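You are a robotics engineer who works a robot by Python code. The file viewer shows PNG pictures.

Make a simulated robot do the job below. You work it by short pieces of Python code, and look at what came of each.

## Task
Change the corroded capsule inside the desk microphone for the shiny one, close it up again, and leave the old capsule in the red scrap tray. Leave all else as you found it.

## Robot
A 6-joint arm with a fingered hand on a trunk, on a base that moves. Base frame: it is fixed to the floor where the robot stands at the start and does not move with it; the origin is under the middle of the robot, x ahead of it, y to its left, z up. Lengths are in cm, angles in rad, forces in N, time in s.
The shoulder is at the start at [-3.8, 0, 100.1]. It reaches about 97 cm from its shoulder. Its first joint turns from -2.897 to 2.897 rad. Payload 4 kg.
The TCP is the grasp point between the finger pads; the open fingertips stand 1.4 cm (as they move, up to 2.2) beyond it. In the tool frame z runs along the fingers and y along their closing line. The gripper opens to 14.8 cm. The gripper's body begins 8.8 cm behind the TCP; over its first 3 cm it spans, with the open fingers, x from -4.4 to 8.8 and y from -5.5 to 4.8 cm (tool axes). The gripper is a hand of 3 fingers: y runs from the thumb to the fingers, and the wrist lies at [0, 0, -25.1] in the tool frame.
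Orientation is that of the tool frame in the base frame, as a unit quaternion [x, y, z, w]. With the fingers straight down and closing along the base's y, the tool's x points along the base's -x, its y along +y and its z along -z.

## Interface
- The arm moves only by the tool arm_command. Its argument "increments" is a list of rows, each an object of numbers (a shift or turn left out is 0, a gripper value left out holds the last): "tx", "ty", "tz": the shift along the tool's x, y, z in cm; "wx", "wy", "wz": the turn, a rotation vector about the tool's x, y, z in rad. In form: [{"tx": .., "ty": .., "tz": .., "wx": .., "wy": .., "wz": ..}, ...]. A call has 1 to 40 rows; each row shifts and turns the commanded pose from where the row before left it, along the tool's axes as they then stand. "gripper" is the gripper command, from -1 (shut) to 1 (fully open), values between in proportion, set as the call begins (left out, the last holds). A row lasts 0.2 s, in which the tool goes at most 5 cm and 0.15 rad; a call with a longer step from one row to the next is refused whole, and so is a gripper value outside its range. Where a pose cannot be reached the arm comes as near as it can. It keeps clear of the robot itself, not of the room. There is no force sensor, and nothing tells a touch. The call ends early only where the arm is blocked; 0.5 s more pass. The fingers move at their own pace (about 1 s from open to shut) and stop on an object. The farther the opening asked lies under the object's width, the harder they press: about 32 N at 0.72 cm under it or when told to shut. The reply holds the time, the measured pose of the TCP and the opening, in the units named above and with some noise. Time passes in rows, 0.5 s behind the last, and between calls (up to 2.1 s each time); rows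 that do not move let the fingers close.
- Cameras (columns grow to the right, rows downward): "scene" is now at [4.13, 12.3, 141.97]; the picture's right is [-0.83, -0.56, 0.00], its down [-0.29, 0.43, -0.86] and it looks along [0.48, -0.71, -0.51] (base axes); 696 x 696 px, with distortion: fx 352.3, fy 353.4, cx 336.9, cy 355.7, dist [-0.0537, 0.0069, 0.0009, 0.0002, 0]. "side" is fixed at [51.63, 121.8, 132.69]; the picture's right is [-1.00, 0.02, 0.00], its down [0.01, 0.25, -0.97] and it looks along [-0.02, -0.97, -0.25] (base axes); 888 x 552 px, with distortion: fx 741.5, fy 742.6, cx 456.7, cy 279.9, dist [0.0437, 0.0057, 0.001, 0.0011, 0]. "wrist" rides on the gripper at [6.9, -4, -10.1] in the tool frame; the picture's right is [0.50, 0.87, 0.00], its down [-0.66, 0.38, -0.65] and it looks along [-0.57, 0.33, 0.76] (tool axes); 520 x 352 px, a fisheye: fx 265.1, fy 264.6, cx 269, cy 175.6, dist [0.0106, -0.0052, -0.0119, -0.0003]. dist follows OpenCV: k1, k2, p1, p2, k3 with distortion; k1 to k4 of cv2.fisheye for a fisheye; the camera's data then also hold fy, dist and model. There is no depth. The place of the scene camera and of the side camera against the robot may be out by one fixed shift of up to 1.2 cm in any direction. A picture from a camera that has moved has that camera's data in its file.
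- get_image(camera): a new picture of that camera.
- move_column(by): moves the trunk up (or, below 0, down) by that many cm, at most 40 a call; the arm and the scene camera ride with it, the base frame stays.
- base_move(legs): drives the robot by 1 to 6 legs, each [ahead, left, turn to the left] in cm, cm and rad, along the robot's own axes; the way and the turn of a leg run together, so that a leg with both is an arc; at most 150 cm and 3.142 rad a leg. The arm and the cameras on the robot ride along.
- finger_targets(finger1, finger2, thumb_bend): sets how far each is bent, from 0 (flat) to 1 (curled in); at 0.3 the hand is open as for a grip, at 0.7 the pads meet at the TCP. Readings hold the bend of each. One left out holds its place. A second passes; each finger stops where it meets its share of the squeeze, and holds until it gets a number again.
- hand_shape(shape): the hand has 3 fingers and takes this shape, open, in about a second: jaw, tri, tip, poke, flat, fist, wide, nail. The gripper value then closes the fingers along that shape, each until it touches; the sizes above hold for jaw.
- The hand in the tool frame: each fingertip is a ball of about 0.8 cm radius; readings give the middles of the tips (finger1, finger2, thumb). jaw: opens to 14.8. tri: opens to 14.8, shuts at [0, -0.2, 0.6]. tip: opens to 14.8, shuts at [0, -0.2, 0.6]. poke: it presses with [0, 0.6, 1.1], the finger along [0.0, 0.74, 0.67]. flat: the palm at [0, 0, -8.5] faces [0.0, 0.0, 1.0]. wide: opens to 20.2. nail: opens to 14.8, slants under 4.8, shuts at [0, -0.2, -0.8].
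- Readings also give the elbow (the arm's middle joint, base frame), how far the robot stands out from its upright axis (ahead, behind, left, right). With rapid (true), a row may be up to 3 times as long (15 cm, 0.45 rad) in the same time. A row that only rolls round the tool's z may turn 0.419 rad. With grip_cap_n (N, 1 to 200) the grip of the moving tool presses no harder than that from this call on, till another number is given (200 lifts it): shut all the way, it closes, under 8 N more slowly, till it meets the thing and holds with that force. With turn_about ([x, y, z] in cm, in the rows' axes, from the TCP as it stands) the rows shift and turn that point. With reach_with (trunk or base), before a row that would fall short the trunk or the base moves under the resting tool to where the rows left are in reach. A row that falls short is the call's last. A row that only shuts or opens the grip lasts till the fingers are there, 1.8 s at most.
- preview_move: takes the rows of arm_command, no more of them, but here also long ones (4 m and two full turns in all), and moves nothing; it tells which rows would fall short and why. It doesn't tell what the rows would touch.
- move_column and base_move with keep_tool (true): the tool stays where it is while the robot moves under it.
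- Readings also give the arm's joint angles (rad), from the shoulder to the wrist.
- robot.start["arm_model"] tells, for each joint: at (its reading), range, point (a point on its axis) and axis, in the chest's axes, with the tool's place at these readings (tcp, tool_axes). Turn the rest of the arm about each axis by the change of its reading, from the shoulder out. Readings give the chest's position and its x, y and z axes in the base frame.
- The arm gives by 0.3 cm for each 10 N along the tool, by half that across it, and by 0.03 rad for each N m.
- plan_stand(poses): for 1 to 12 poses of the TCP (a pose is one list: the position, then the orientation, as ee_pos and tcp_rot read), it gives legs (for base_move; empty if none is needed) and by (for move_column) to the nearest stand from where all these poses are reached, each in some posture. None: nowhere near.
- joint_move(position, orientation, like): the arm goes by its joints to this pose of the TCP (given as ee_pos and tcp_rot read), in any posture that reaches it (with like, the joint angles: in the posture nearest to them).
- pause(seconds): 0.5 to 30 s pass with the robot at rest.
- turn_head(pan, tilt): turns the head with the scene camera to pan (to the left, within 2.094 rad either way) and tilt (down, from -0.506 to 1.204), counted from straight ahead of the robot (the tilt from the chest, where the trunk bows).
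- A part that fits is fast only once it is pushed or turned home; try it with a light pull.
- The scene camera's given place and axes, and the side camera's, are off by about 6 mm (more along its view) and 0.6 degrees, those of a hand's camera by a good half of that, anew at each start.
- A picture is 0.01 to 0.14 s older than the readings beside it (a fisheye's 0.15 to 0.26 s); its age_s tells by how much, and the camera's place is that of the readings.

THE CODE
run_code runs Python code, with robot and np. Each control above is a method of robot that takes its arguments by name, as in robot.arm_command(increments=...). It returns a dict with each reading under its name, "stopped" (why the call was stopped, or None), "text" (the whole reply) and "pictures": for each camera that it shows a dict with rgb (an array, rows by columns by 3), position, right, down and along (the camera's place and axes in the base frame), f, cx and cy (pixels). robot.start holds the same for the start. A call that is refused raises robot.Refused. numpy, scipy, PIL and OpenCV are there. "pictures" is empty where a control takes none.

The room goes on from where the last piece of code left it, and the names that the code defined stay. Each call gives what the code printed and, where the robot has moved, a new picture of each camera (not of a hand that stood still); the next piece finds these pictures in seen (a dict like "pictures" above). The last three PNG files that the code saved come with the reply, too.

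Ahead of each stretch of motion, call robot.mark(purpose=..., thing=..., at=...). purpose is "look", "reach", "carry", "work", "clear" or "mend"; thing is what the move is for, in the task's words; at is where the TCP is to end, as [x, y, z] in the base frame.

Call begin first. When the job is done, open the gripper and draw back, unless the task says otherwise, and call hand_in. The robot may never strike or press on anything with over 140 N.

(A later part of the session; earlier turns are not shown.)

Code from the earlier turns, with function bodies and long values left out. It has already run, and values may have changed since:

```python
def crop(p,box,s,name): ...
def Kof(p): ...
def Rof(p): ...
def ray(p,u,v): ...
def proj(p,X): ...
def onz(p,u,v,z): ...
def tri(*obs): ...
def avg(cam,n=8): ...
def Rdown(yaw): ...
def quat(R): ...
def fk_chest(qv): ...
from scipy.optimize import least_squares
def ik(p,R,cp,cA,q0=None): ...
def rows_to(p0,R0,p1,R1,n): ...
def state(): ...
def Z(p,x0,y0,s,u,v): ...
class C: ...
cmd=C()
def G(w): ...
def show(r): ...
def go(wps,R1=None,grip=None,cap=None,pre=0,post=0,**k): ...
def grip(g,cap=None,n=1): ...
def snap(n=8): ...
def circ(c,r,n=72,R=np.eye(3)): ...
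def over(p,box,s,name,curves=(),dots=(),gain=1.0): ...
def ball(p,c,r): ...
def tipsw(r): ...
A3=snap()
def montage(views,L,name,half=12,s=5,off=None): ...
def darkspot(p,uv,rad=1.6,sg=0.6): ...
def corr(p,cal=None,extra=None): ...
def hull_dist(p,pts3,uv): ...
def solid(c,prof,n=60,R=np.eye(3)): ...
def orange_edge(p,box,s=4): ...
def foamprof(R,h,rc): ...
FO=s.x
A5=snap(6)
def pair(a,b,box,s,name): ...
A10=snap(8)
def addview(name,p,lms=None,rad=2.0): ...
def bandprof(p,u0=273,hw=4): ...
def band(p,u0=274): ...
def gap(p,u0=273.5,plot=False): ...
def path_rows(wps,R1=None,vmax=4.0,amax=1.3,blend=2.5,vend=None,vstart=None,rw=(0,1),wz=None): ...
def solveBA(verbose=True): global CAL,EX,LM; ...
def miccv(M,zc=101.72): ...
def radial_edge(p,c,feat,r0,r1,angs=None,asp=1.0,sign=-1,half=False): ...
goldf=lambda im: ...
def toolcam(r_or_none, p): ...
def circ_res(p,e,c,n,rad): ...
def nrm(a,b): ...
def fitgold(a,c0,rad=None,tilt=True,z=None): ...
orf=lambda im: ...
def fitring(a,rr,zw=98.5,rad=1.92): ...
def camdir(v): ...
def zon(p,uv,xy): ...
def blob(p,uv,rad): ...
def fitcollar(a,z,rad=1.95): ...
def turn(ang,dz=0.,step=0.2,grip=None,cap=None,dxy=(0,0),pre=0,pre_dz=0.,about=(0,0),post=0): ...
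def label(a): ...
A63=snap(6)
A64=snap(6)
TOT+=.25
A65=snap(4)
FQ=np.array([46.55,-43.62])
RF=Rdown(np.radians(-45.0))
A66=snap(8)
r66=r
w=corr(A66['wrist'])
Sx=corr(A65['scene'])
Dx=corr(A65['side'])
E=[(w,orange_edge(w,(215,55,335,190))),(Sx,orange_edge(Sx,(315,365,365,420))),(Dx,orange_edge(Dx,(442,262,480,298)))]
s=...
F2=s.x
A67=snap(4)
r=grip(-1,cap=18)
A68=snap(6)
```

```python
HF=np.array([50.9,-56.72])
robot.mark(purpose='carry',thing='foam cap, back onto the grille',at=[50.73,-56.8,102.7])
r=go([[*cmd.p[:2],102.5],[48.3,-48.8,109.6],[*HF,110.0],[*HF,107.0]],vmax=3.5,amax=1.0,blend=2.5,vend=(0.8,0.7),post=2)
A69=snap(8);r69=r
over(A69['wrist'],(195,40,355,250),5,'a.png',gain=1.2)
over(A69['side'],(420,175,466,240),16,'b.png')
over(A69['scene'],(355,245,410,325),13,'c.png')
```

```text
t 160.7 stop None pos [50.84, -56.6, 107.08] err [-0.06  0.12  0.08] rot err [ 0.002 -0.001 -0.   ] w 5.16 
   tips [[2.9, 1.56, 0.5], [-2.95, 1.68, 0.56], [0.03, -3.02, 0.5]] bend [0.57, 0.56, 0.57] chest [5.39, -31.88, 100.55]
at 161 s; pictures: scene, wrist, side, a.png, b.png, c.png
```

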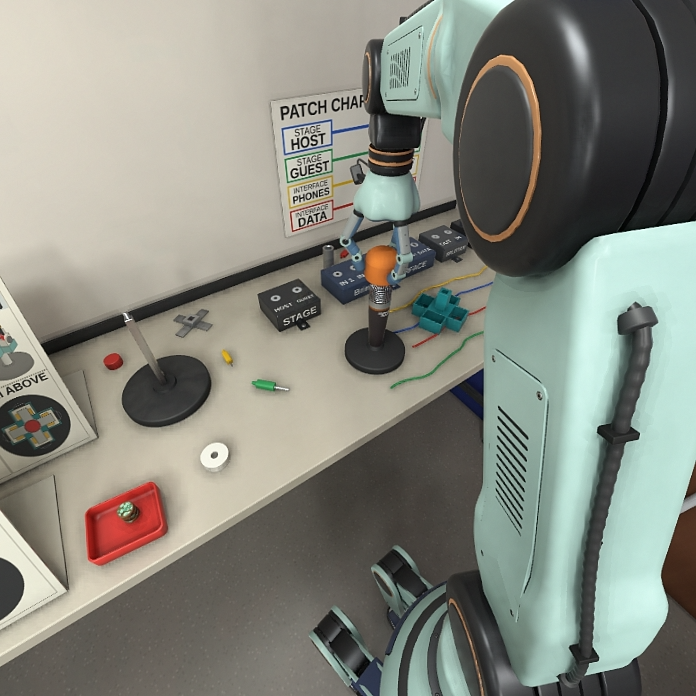

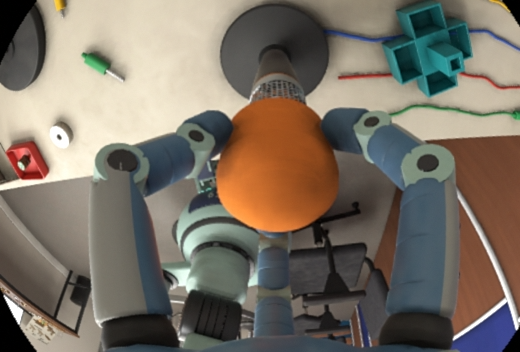

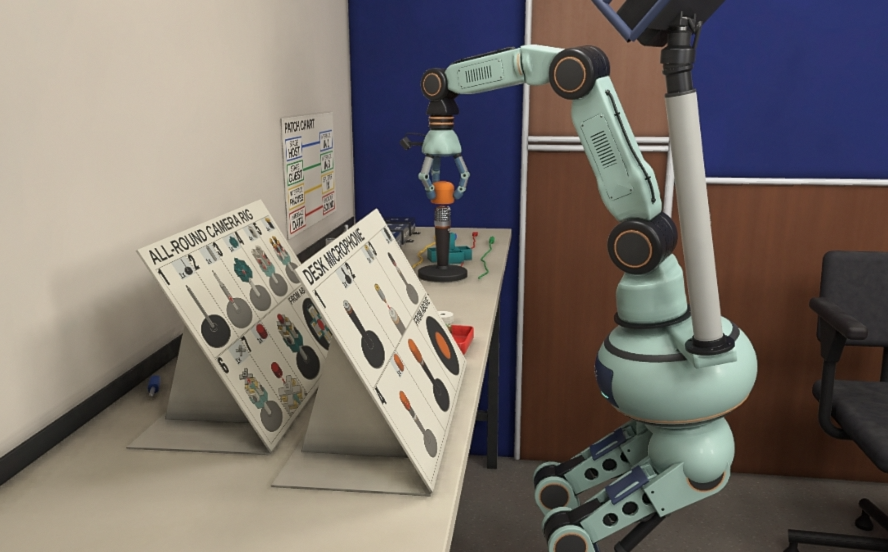

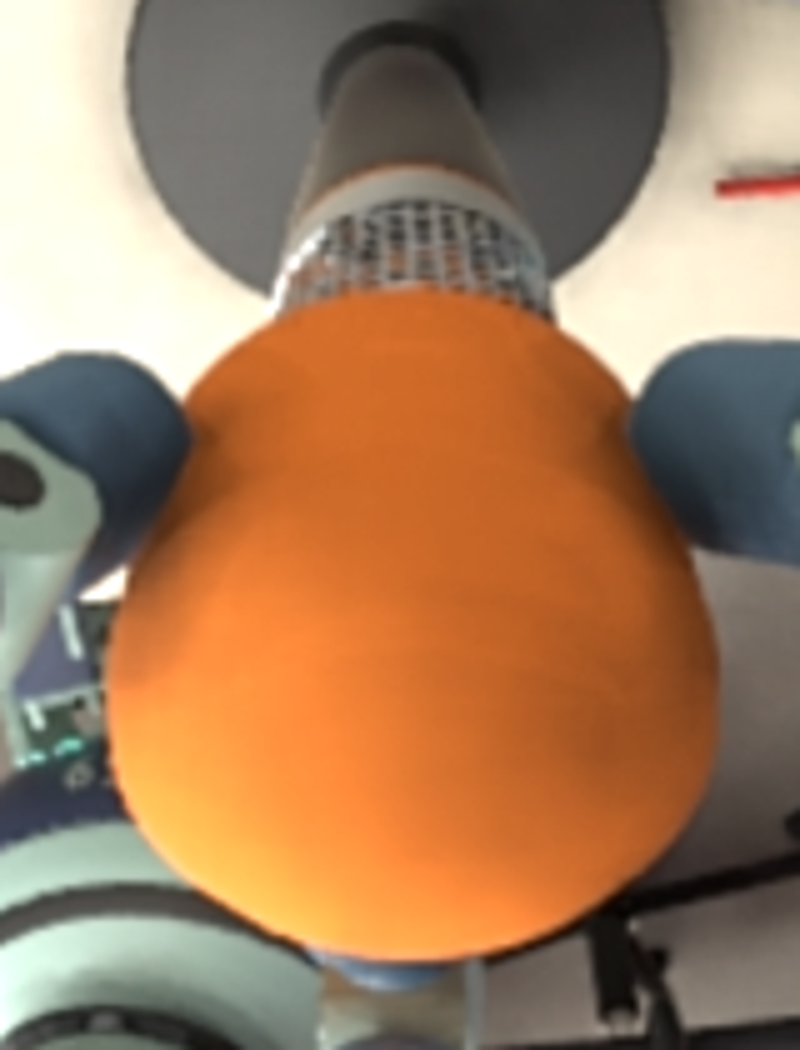

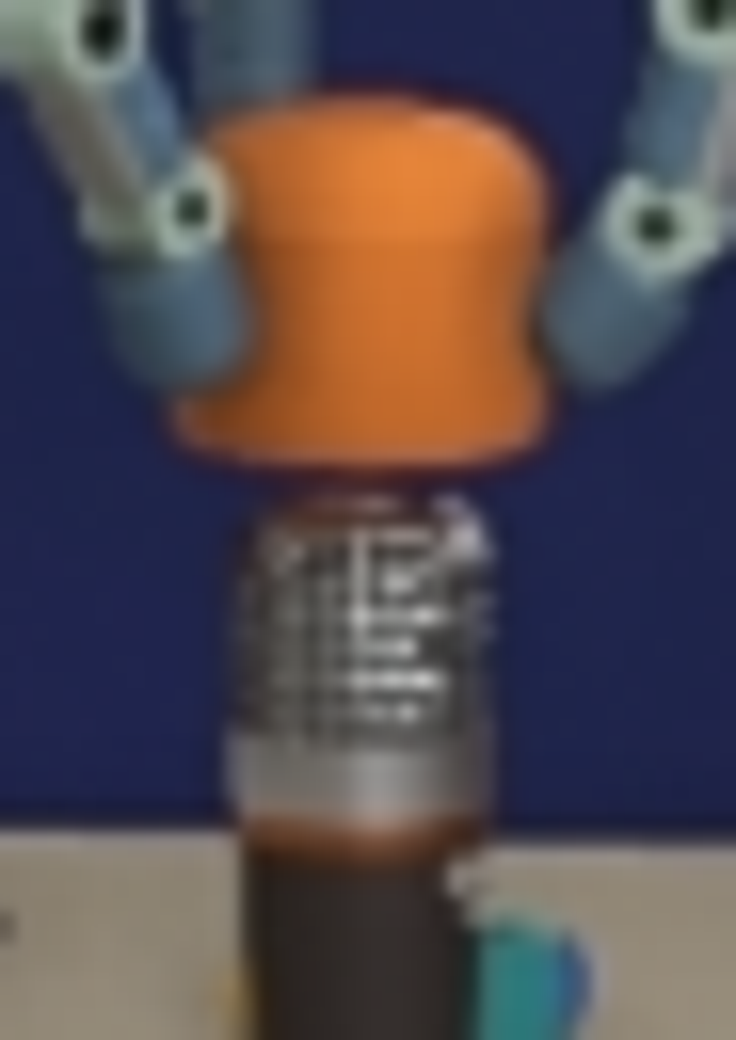

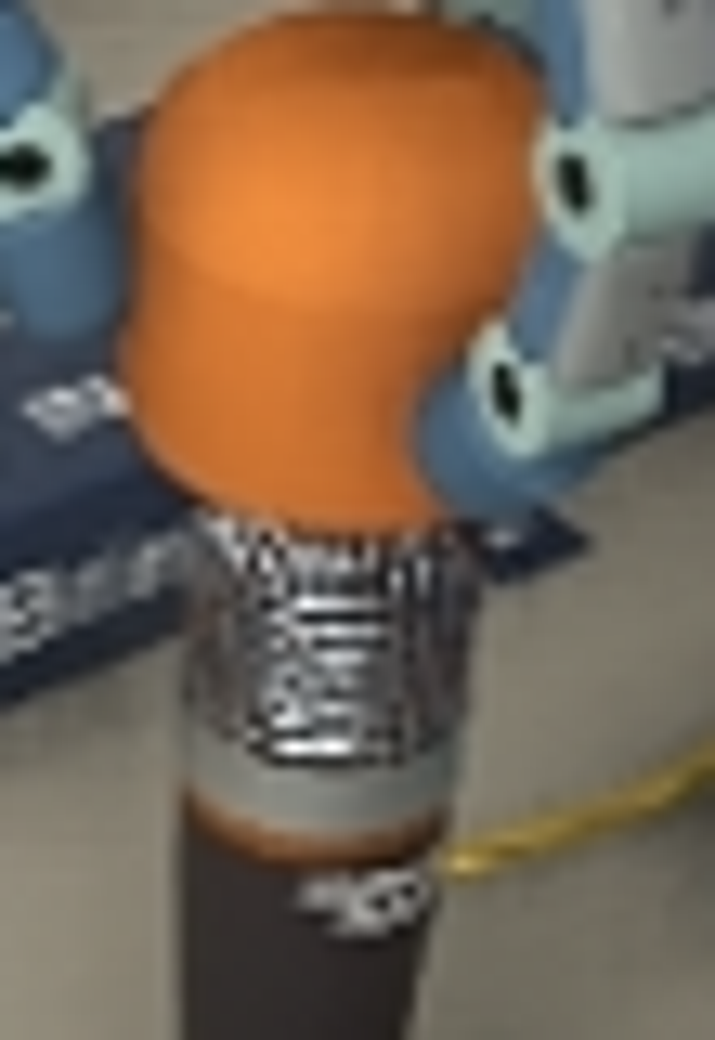

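```python
import inspect
print(cmd.p, cmd.R)
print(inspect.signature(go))
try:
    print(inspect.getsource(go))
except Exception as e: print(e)
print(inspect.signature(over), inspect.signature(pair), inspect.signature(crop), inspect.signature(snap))
A70=snap(3)
pair(A3['side'],A70['side'],(410,150,480,290),6,'p_side.png')
pair(A3['scene'],A70['scene'],(315,205,445,385),5,'p_scene.png')
over(A70['wrist'],(160,60,400,352),3,'p_wrist.png')
```

```text
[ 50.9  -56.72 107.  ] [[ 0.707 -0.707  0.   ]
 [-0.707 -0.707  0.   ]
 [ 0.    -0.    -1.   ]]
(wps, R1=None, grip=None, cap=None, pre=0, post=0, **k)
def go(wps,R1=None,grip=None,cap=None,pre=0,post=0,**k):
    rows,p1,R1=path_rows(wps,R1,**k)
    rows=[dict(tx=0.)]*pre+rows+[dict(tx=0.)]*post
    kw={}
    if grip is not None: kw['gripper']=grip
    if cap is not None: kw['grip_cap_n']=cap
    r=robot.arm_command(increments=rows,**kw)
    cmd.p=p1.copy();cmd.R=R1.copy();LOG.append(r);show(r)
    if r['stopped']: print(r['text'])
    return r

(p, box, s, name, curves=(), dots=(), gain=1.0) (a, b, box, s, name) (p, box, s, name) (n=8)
at 161 s; pictures: p_side.png, p_scene.png, p_wrist.png
```

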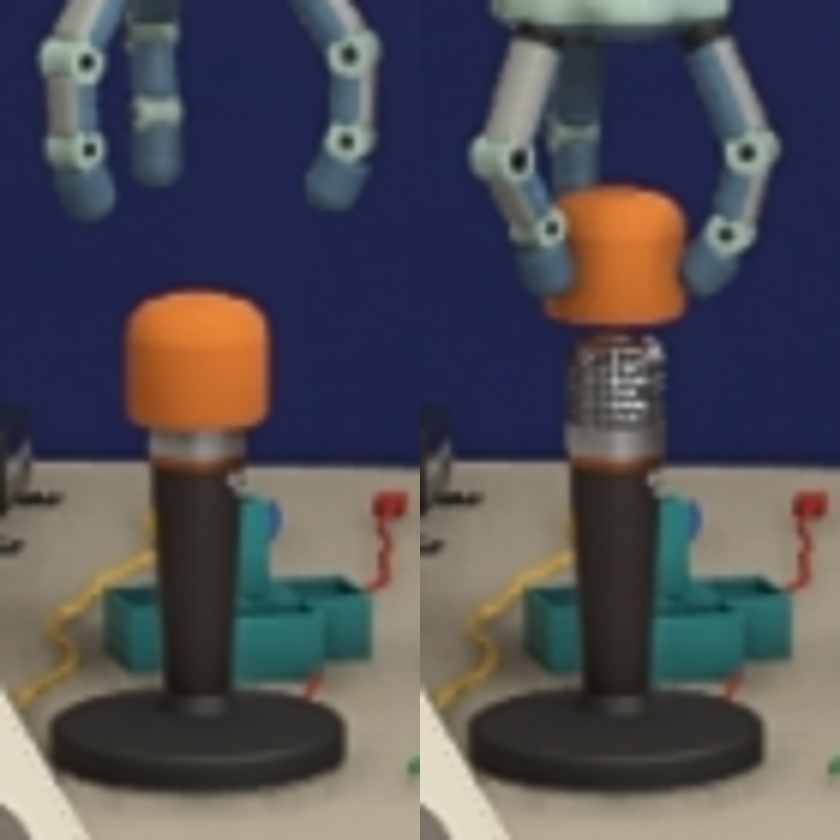

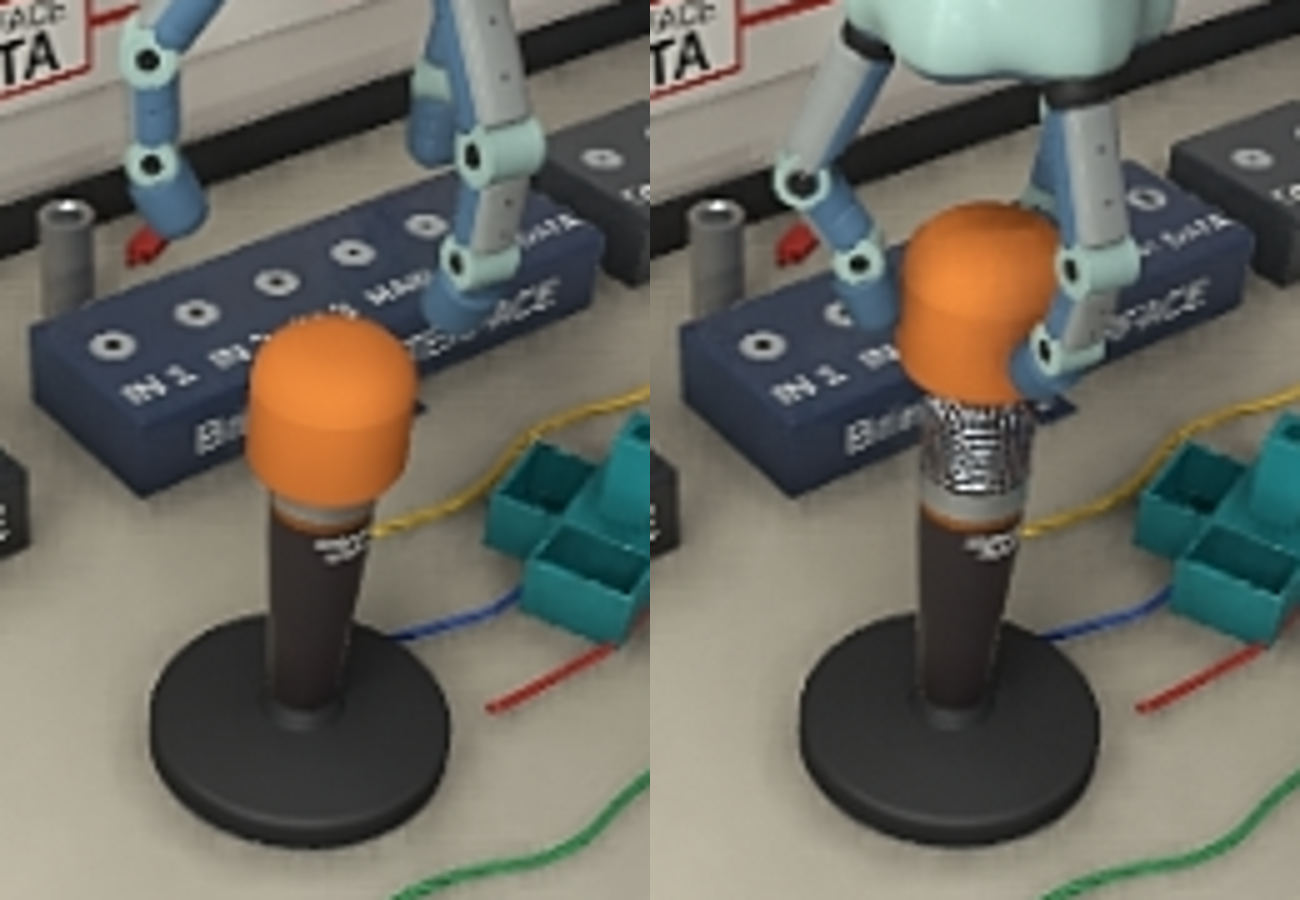

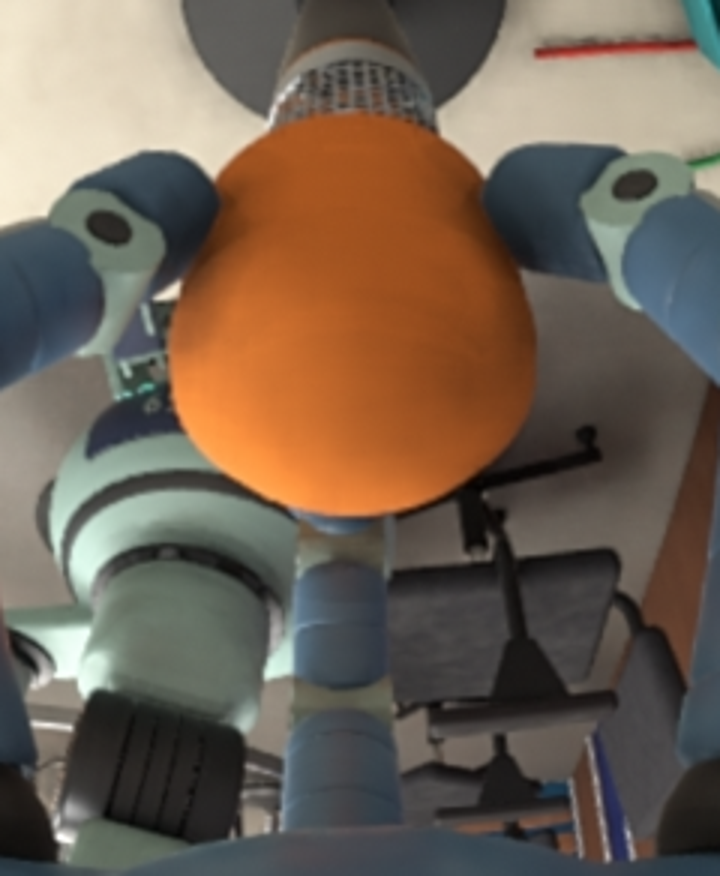

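```python
robot.mark(purpose='work', thing='push the foam cap back onto the microphone', at=[50.85,-56.8,102.6])
r=go([np.array([50.87,-56.81,106.4]),np.array([50.87,-56.81,102.55])],vmax=0.8,amax=0.4,blend=0.3,vend=(1.0,0.35),post=1)
A71=snap(6)
pair(A3['side'],A71['side'],(415,180,470,290),9,'p_side.png')
pair(A3['scene'],A71['scene'],(335,245,425,385),6,'p_scene.png')
pair(A70['wrist'],A71['wrist'],(160,20,400,300),3,'p_wrist.png')
```

```text
t 162.8 stop None pos [50.9, -56.87, 102.77] err [ 0.03 -0.06  0.22] rot err [-0.001 -0.002 -0.   ] w 5.13 
   tips [[2.9, 1.56, 0.5], [-2.95, 1.68, 0.56], [0.03, -3.02, 0.5]] bend [0.57, 0.56, 0.57] chest [5.4, -31.86, 100.56]
at 163 s; pictures: scene, wrist, side, p_side.png, p_scene.png, p_wrist.png
```

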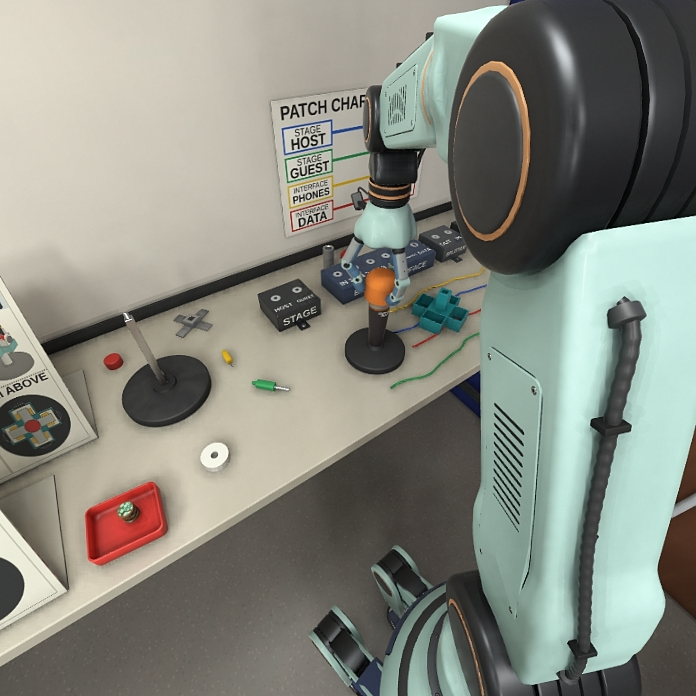

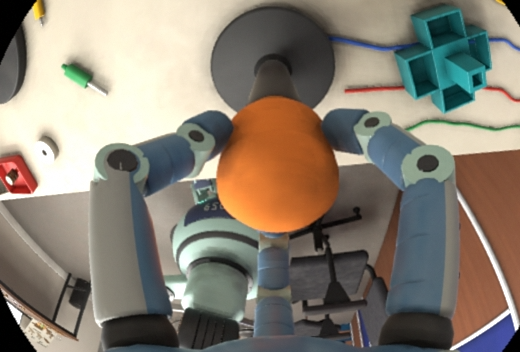

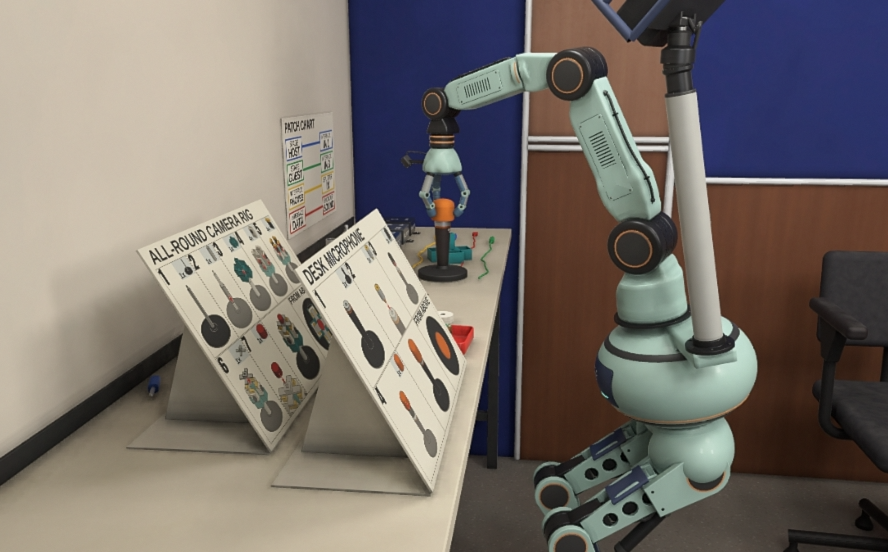

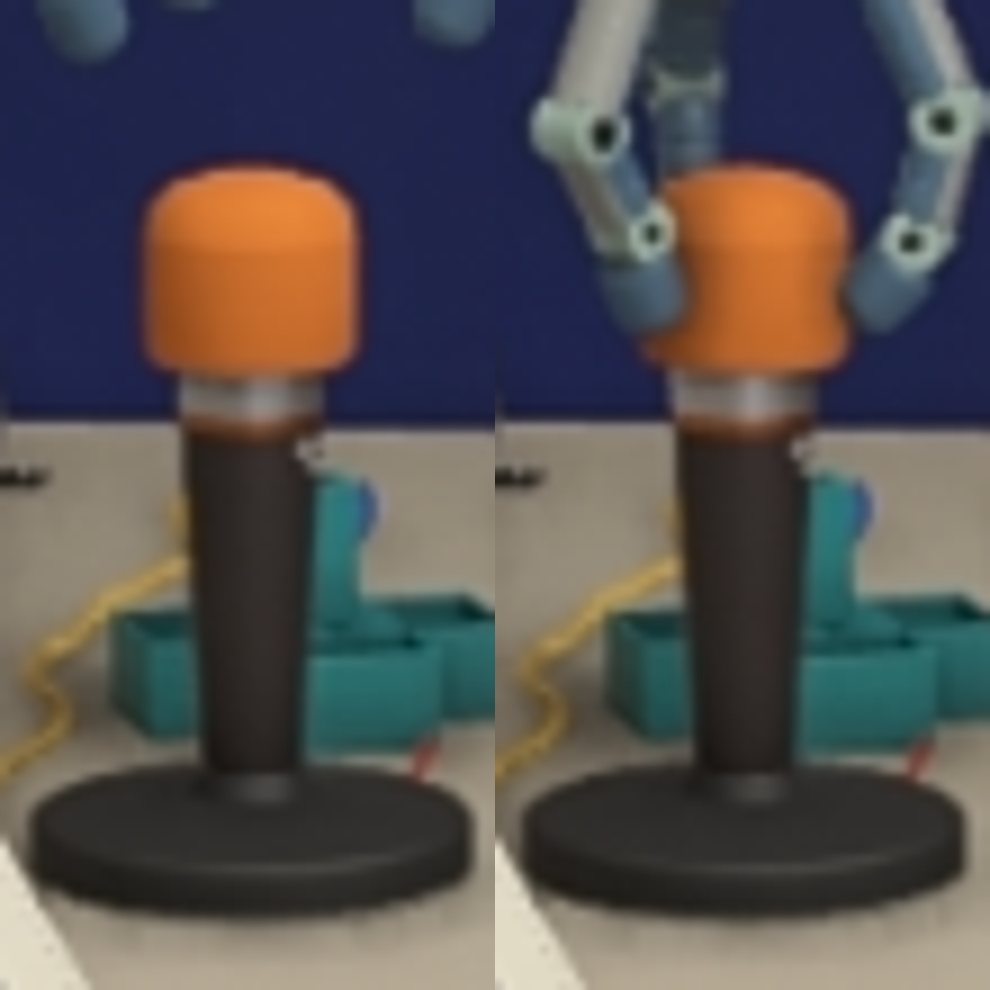

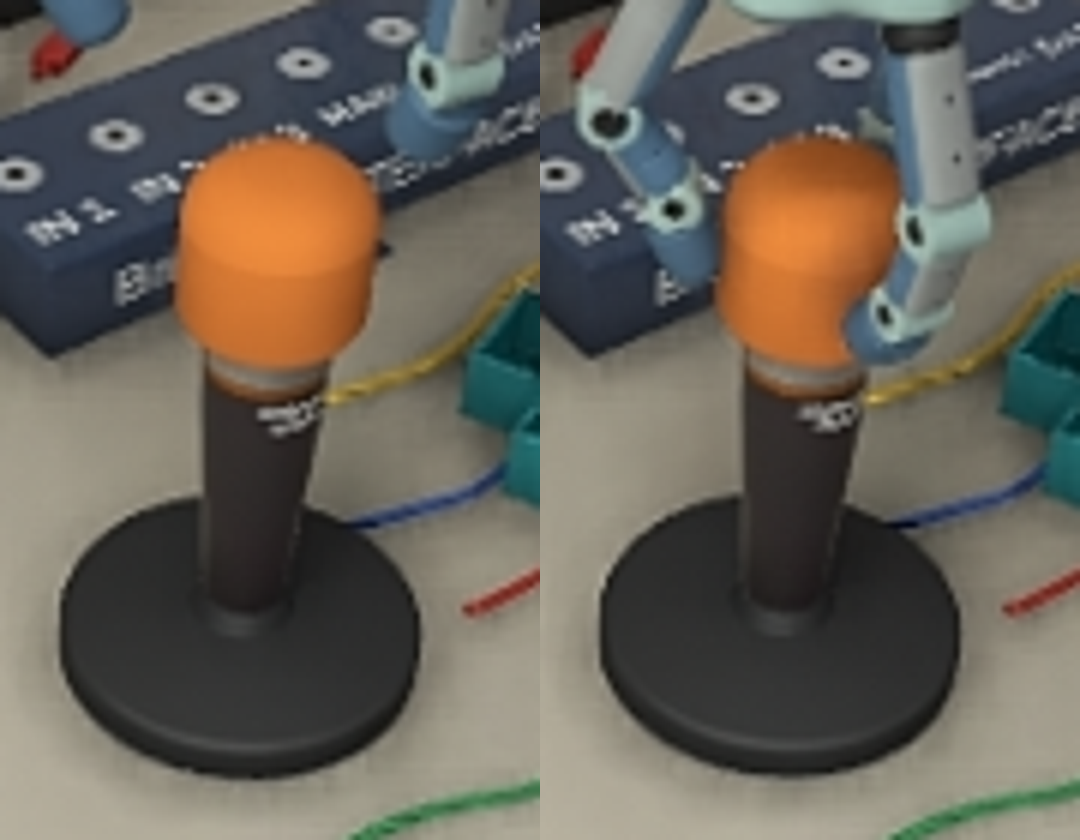

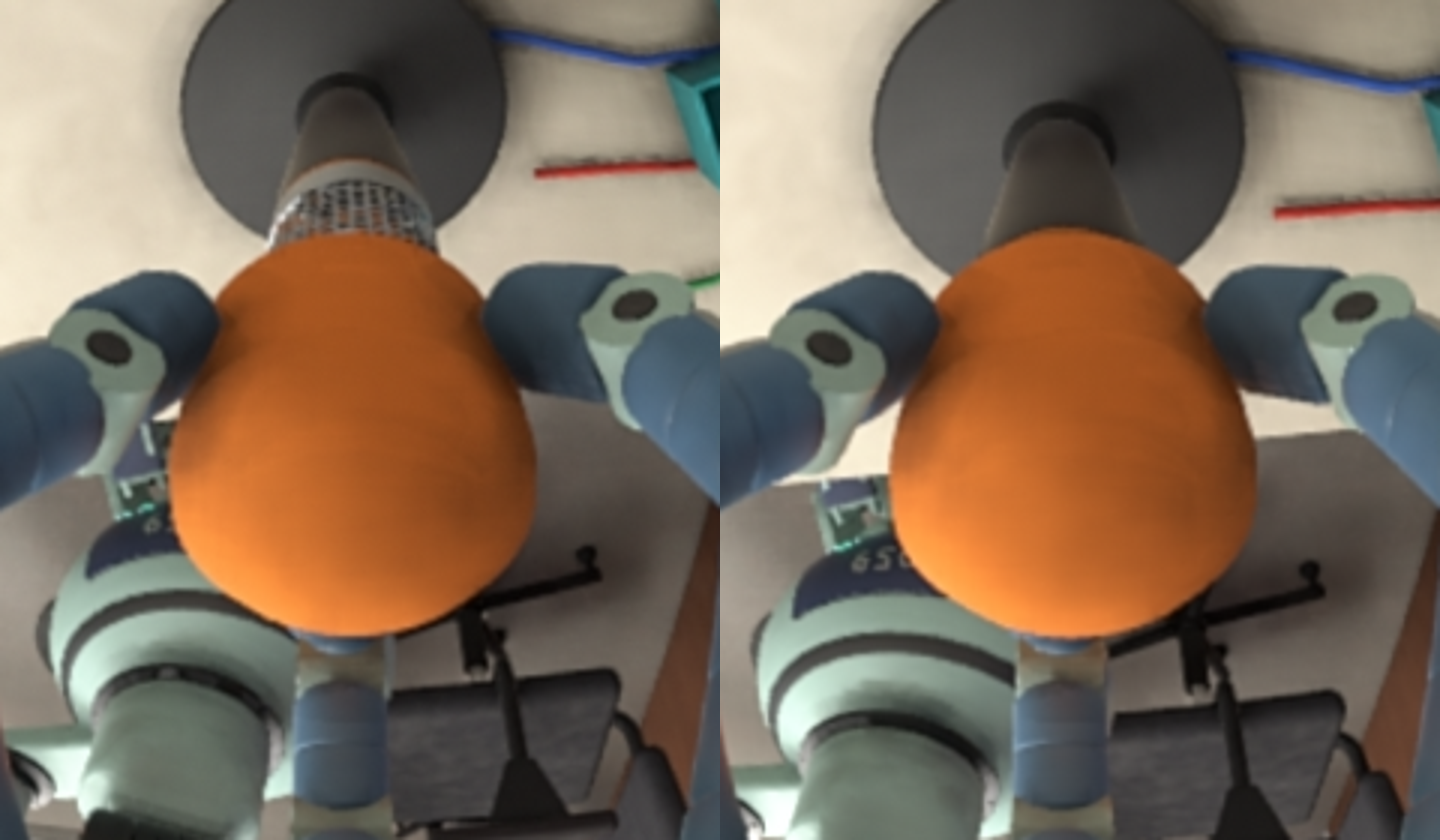

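```python
robot.mark(purpose='work', thing='press the foam cap home', at=[50.88,-56.83,102.6])
r=go([cmd.p+np.array([0,0,-0.5])],vmax=0.25,amax=0.4,post=1)
A72=snap(6)
def edgesz(pic,cols=(441,446)):
    im=pic['rgb'].astype(float)
    o=(im[...,0]-im[...,2])[:,cols[0]:cols[1]].mean(1)
    seg=o[192:226]
    return np.round(seg,0)
for n,A in (('A3',A3),('A71',A71),('A72',A72)):
    print(n,edgesz(A['side']))
pair(A3['side'],A72['side'],(422,190,464,245),16,'p_side.png')
pair(A3['scene'],A72['scene'],(355,255,410,325),12,'p_scene.png')
```

```text
t 163.7 stop None pos [50.82, -56.75, 102.66] err [-0.05  0.06  0.61] rot err [-0.003 -0.003 -0.   ] w 5.18 
   tips [[2.9, 1.56, 0.5], [-2.98, 1.77, 0.53], [0.03, -3.02, 0.5]] bend [0.56, 0.56, 0.57] chest [5.35, -31.84, 100.56]
A3 [-45. -45. -45. -44. -37. -10.  48. 115. 156. 171. 173. 174. 173. 171.
 169. 165. 161. 159. 157. 156. 155. 154. 153. 153. 151. 151. 148. 142.
 122.  82.  37.  11.   7.  17.]
A71 [-44. -44. -44. -43. -34.  -4.  53. 113. 148. 161. 164. 166. 166. 165.
 162. 158. 155. 153. 152. 152. 151. 150. 150. 149. 149. 149. 147. 139.
 113.  69.  30.  11.   9.  20.]
A72 [-44. -45. -45. -44. -38. -13.  41. 104. 145. 160. 164. 165. 165. 165.
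 163. 160. 156. 153. 153. 152. 151. 151. 150. 150. 150. 149. 148. 142.
 121.  80.  37.  12.   9.  20.]
at 164 s; pictures: scene, wrist, side, p_side.png, p_scene.png
```

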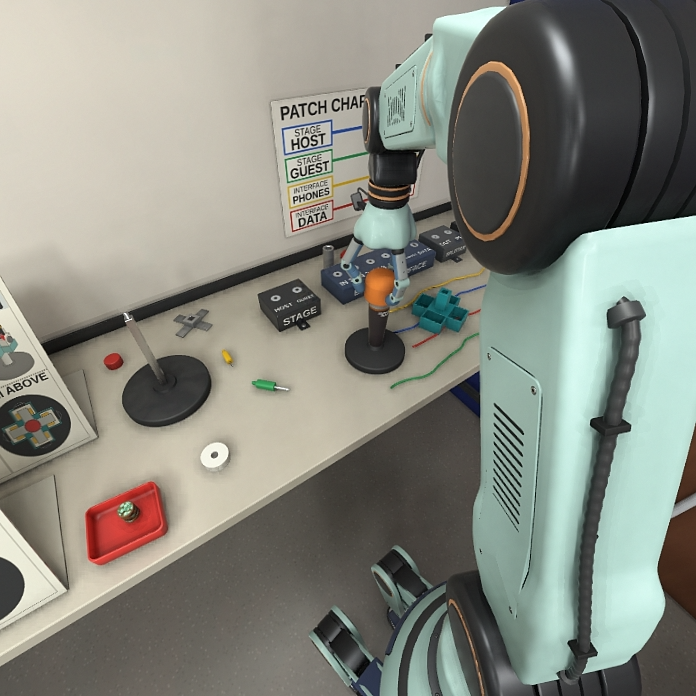

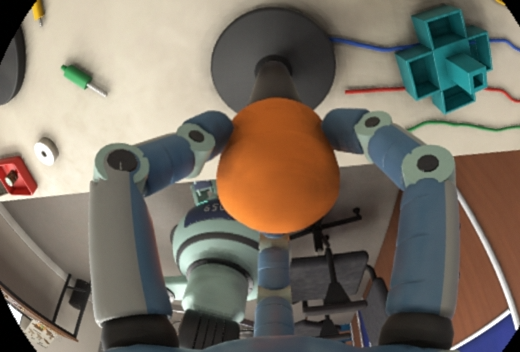

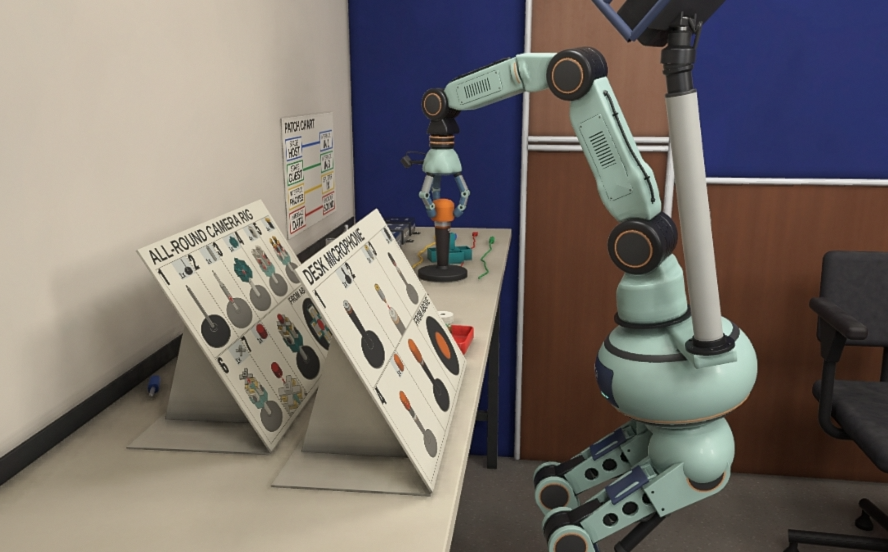

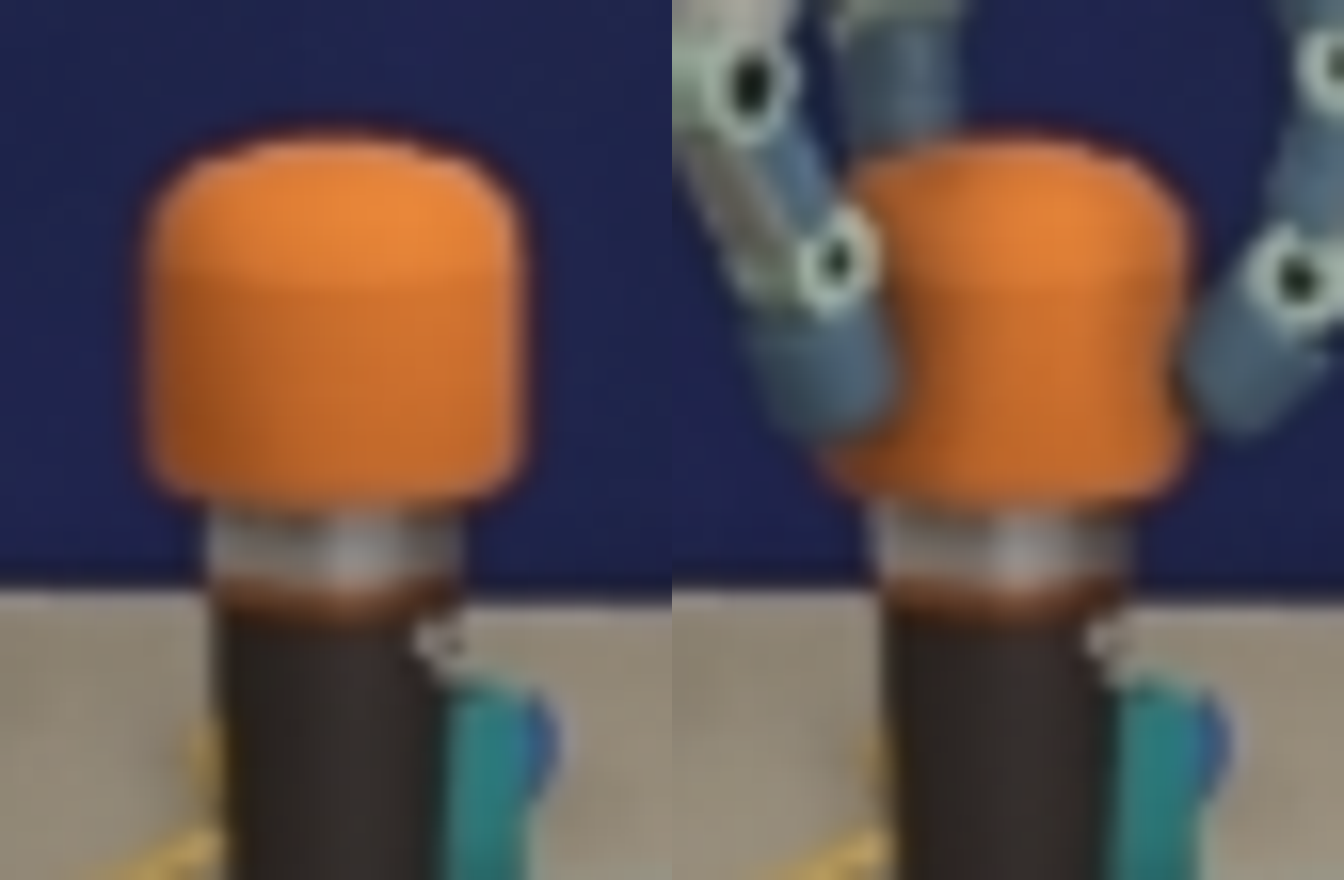

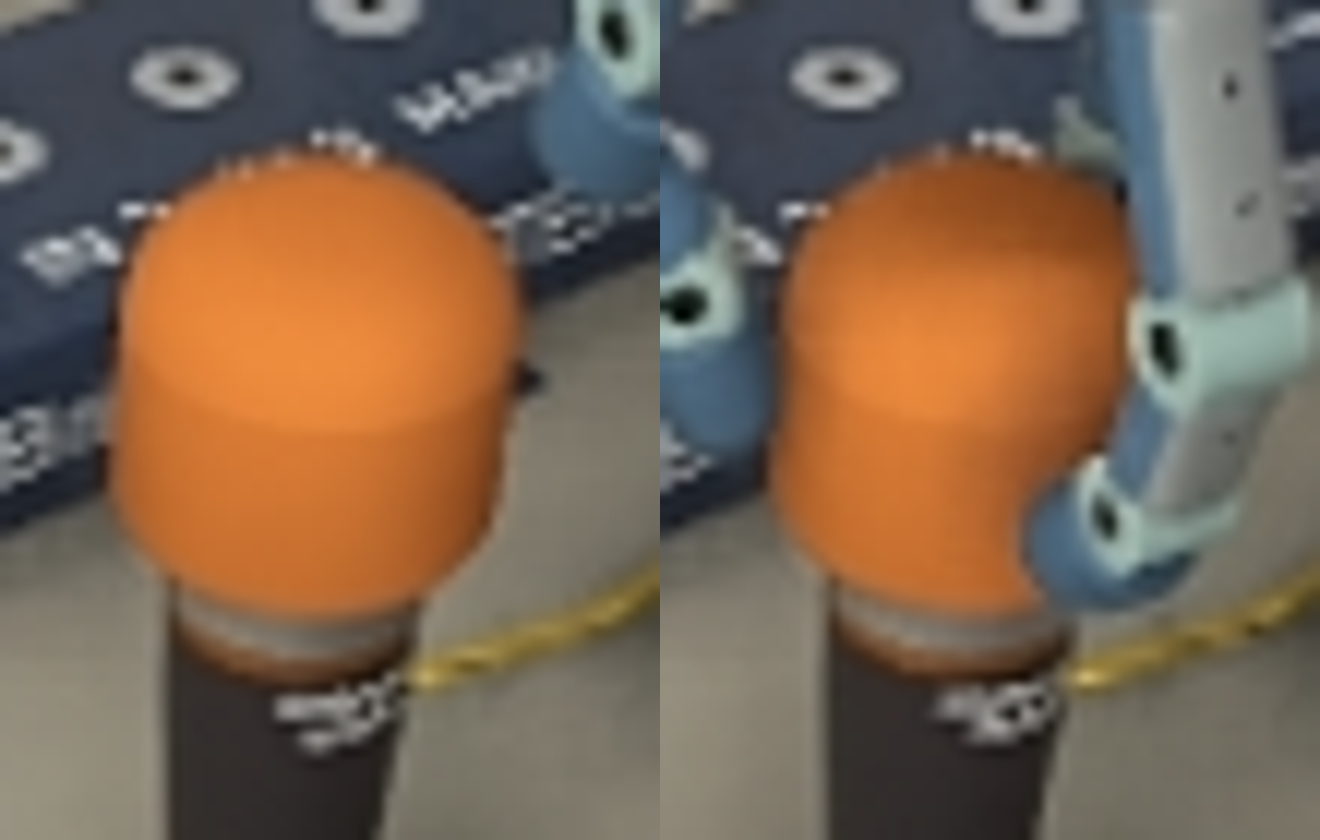

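```python
robot.mark(purpose='work', thing='check the foam cap with a light pull', at=[50.87,-56.81,103.2])
r=go([np.array([50.87,-56.81,102.6])],vmax=0.35,amax=0.4)
r=go([cmd.p+np.array([0,0,0.55])],cap=1.2,pre=1,vmax=0.2,amax=0.4,post=1)
A73=snap(6)
for n,A in (('A3',A3),('A72',A72),('A73',A73)):
    print(n,edgesz(A['side']))
pair(A72['side'],A73['side'],(415,180,470,290),9,'p_side.png')
pair(A72['wrist'],A73['wrist'],(160,20,400,300),3,'p_wrist.png')
```

```text
t 164.6 stop None pos [50.93, -56.81, 102.66] err [0.06 0.   0.06] rot err [-0.003 -0.001 -0.   ] w 5.18 
   tips [[2.9, 1.56, 0.5], [-2.98, 1.77, 0.53], [0.03, -3.02, 0.5]] bend [0.56, 0.56, 0.57] chest [5.37, -31.86, 100.55]
t 166.3 stop None pos [50.82, -56.92, 103.17] err [-0.05 -0.11  0.02] rot err [-0.001 -0.002 -0.   ] w 5.39 
   tips [[3.14, 1.76, 0.54], [-3.15, 1.83, 0.62], [-0.01, -3.34, 0.65]] bend [0.55, 0.55, 0.56] chest [5.39, -31.88, 100.55]
A3 [-45. -45. -45. -44. -37. -10.  48. 115. 156. 171. 173. 174. 173. 171.
 169. 165. 161. 159. 157. 156. 155. 154. 153. 153. 151. 151. 148. 142.
 122.  82.  37.  11.   7.  17.]
A72 [-44. -45. -45. -44. -38. -13.  41. 104. 145. 160. 164. 165. 165. 165.
 163. 160. 156. 153. 153. 152. 151. 151. 150. 150. 150. 149. 148. 142.
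 121.  80.  37.  12.   9.  20.]
A73 [-44. -44. -43. -33.  -1.  54. 109. 144. 159. 164. 164. 163. 161. 160.
 157. 154. 153. 152. 151. 151. 151. 150. 150. 149. 149. 146. 136. 108.
  64.  27.   9.   5.   7.  19.]
at 166 s; pictures: scene, wrist, side, p_side.png, p_wrist.png
```

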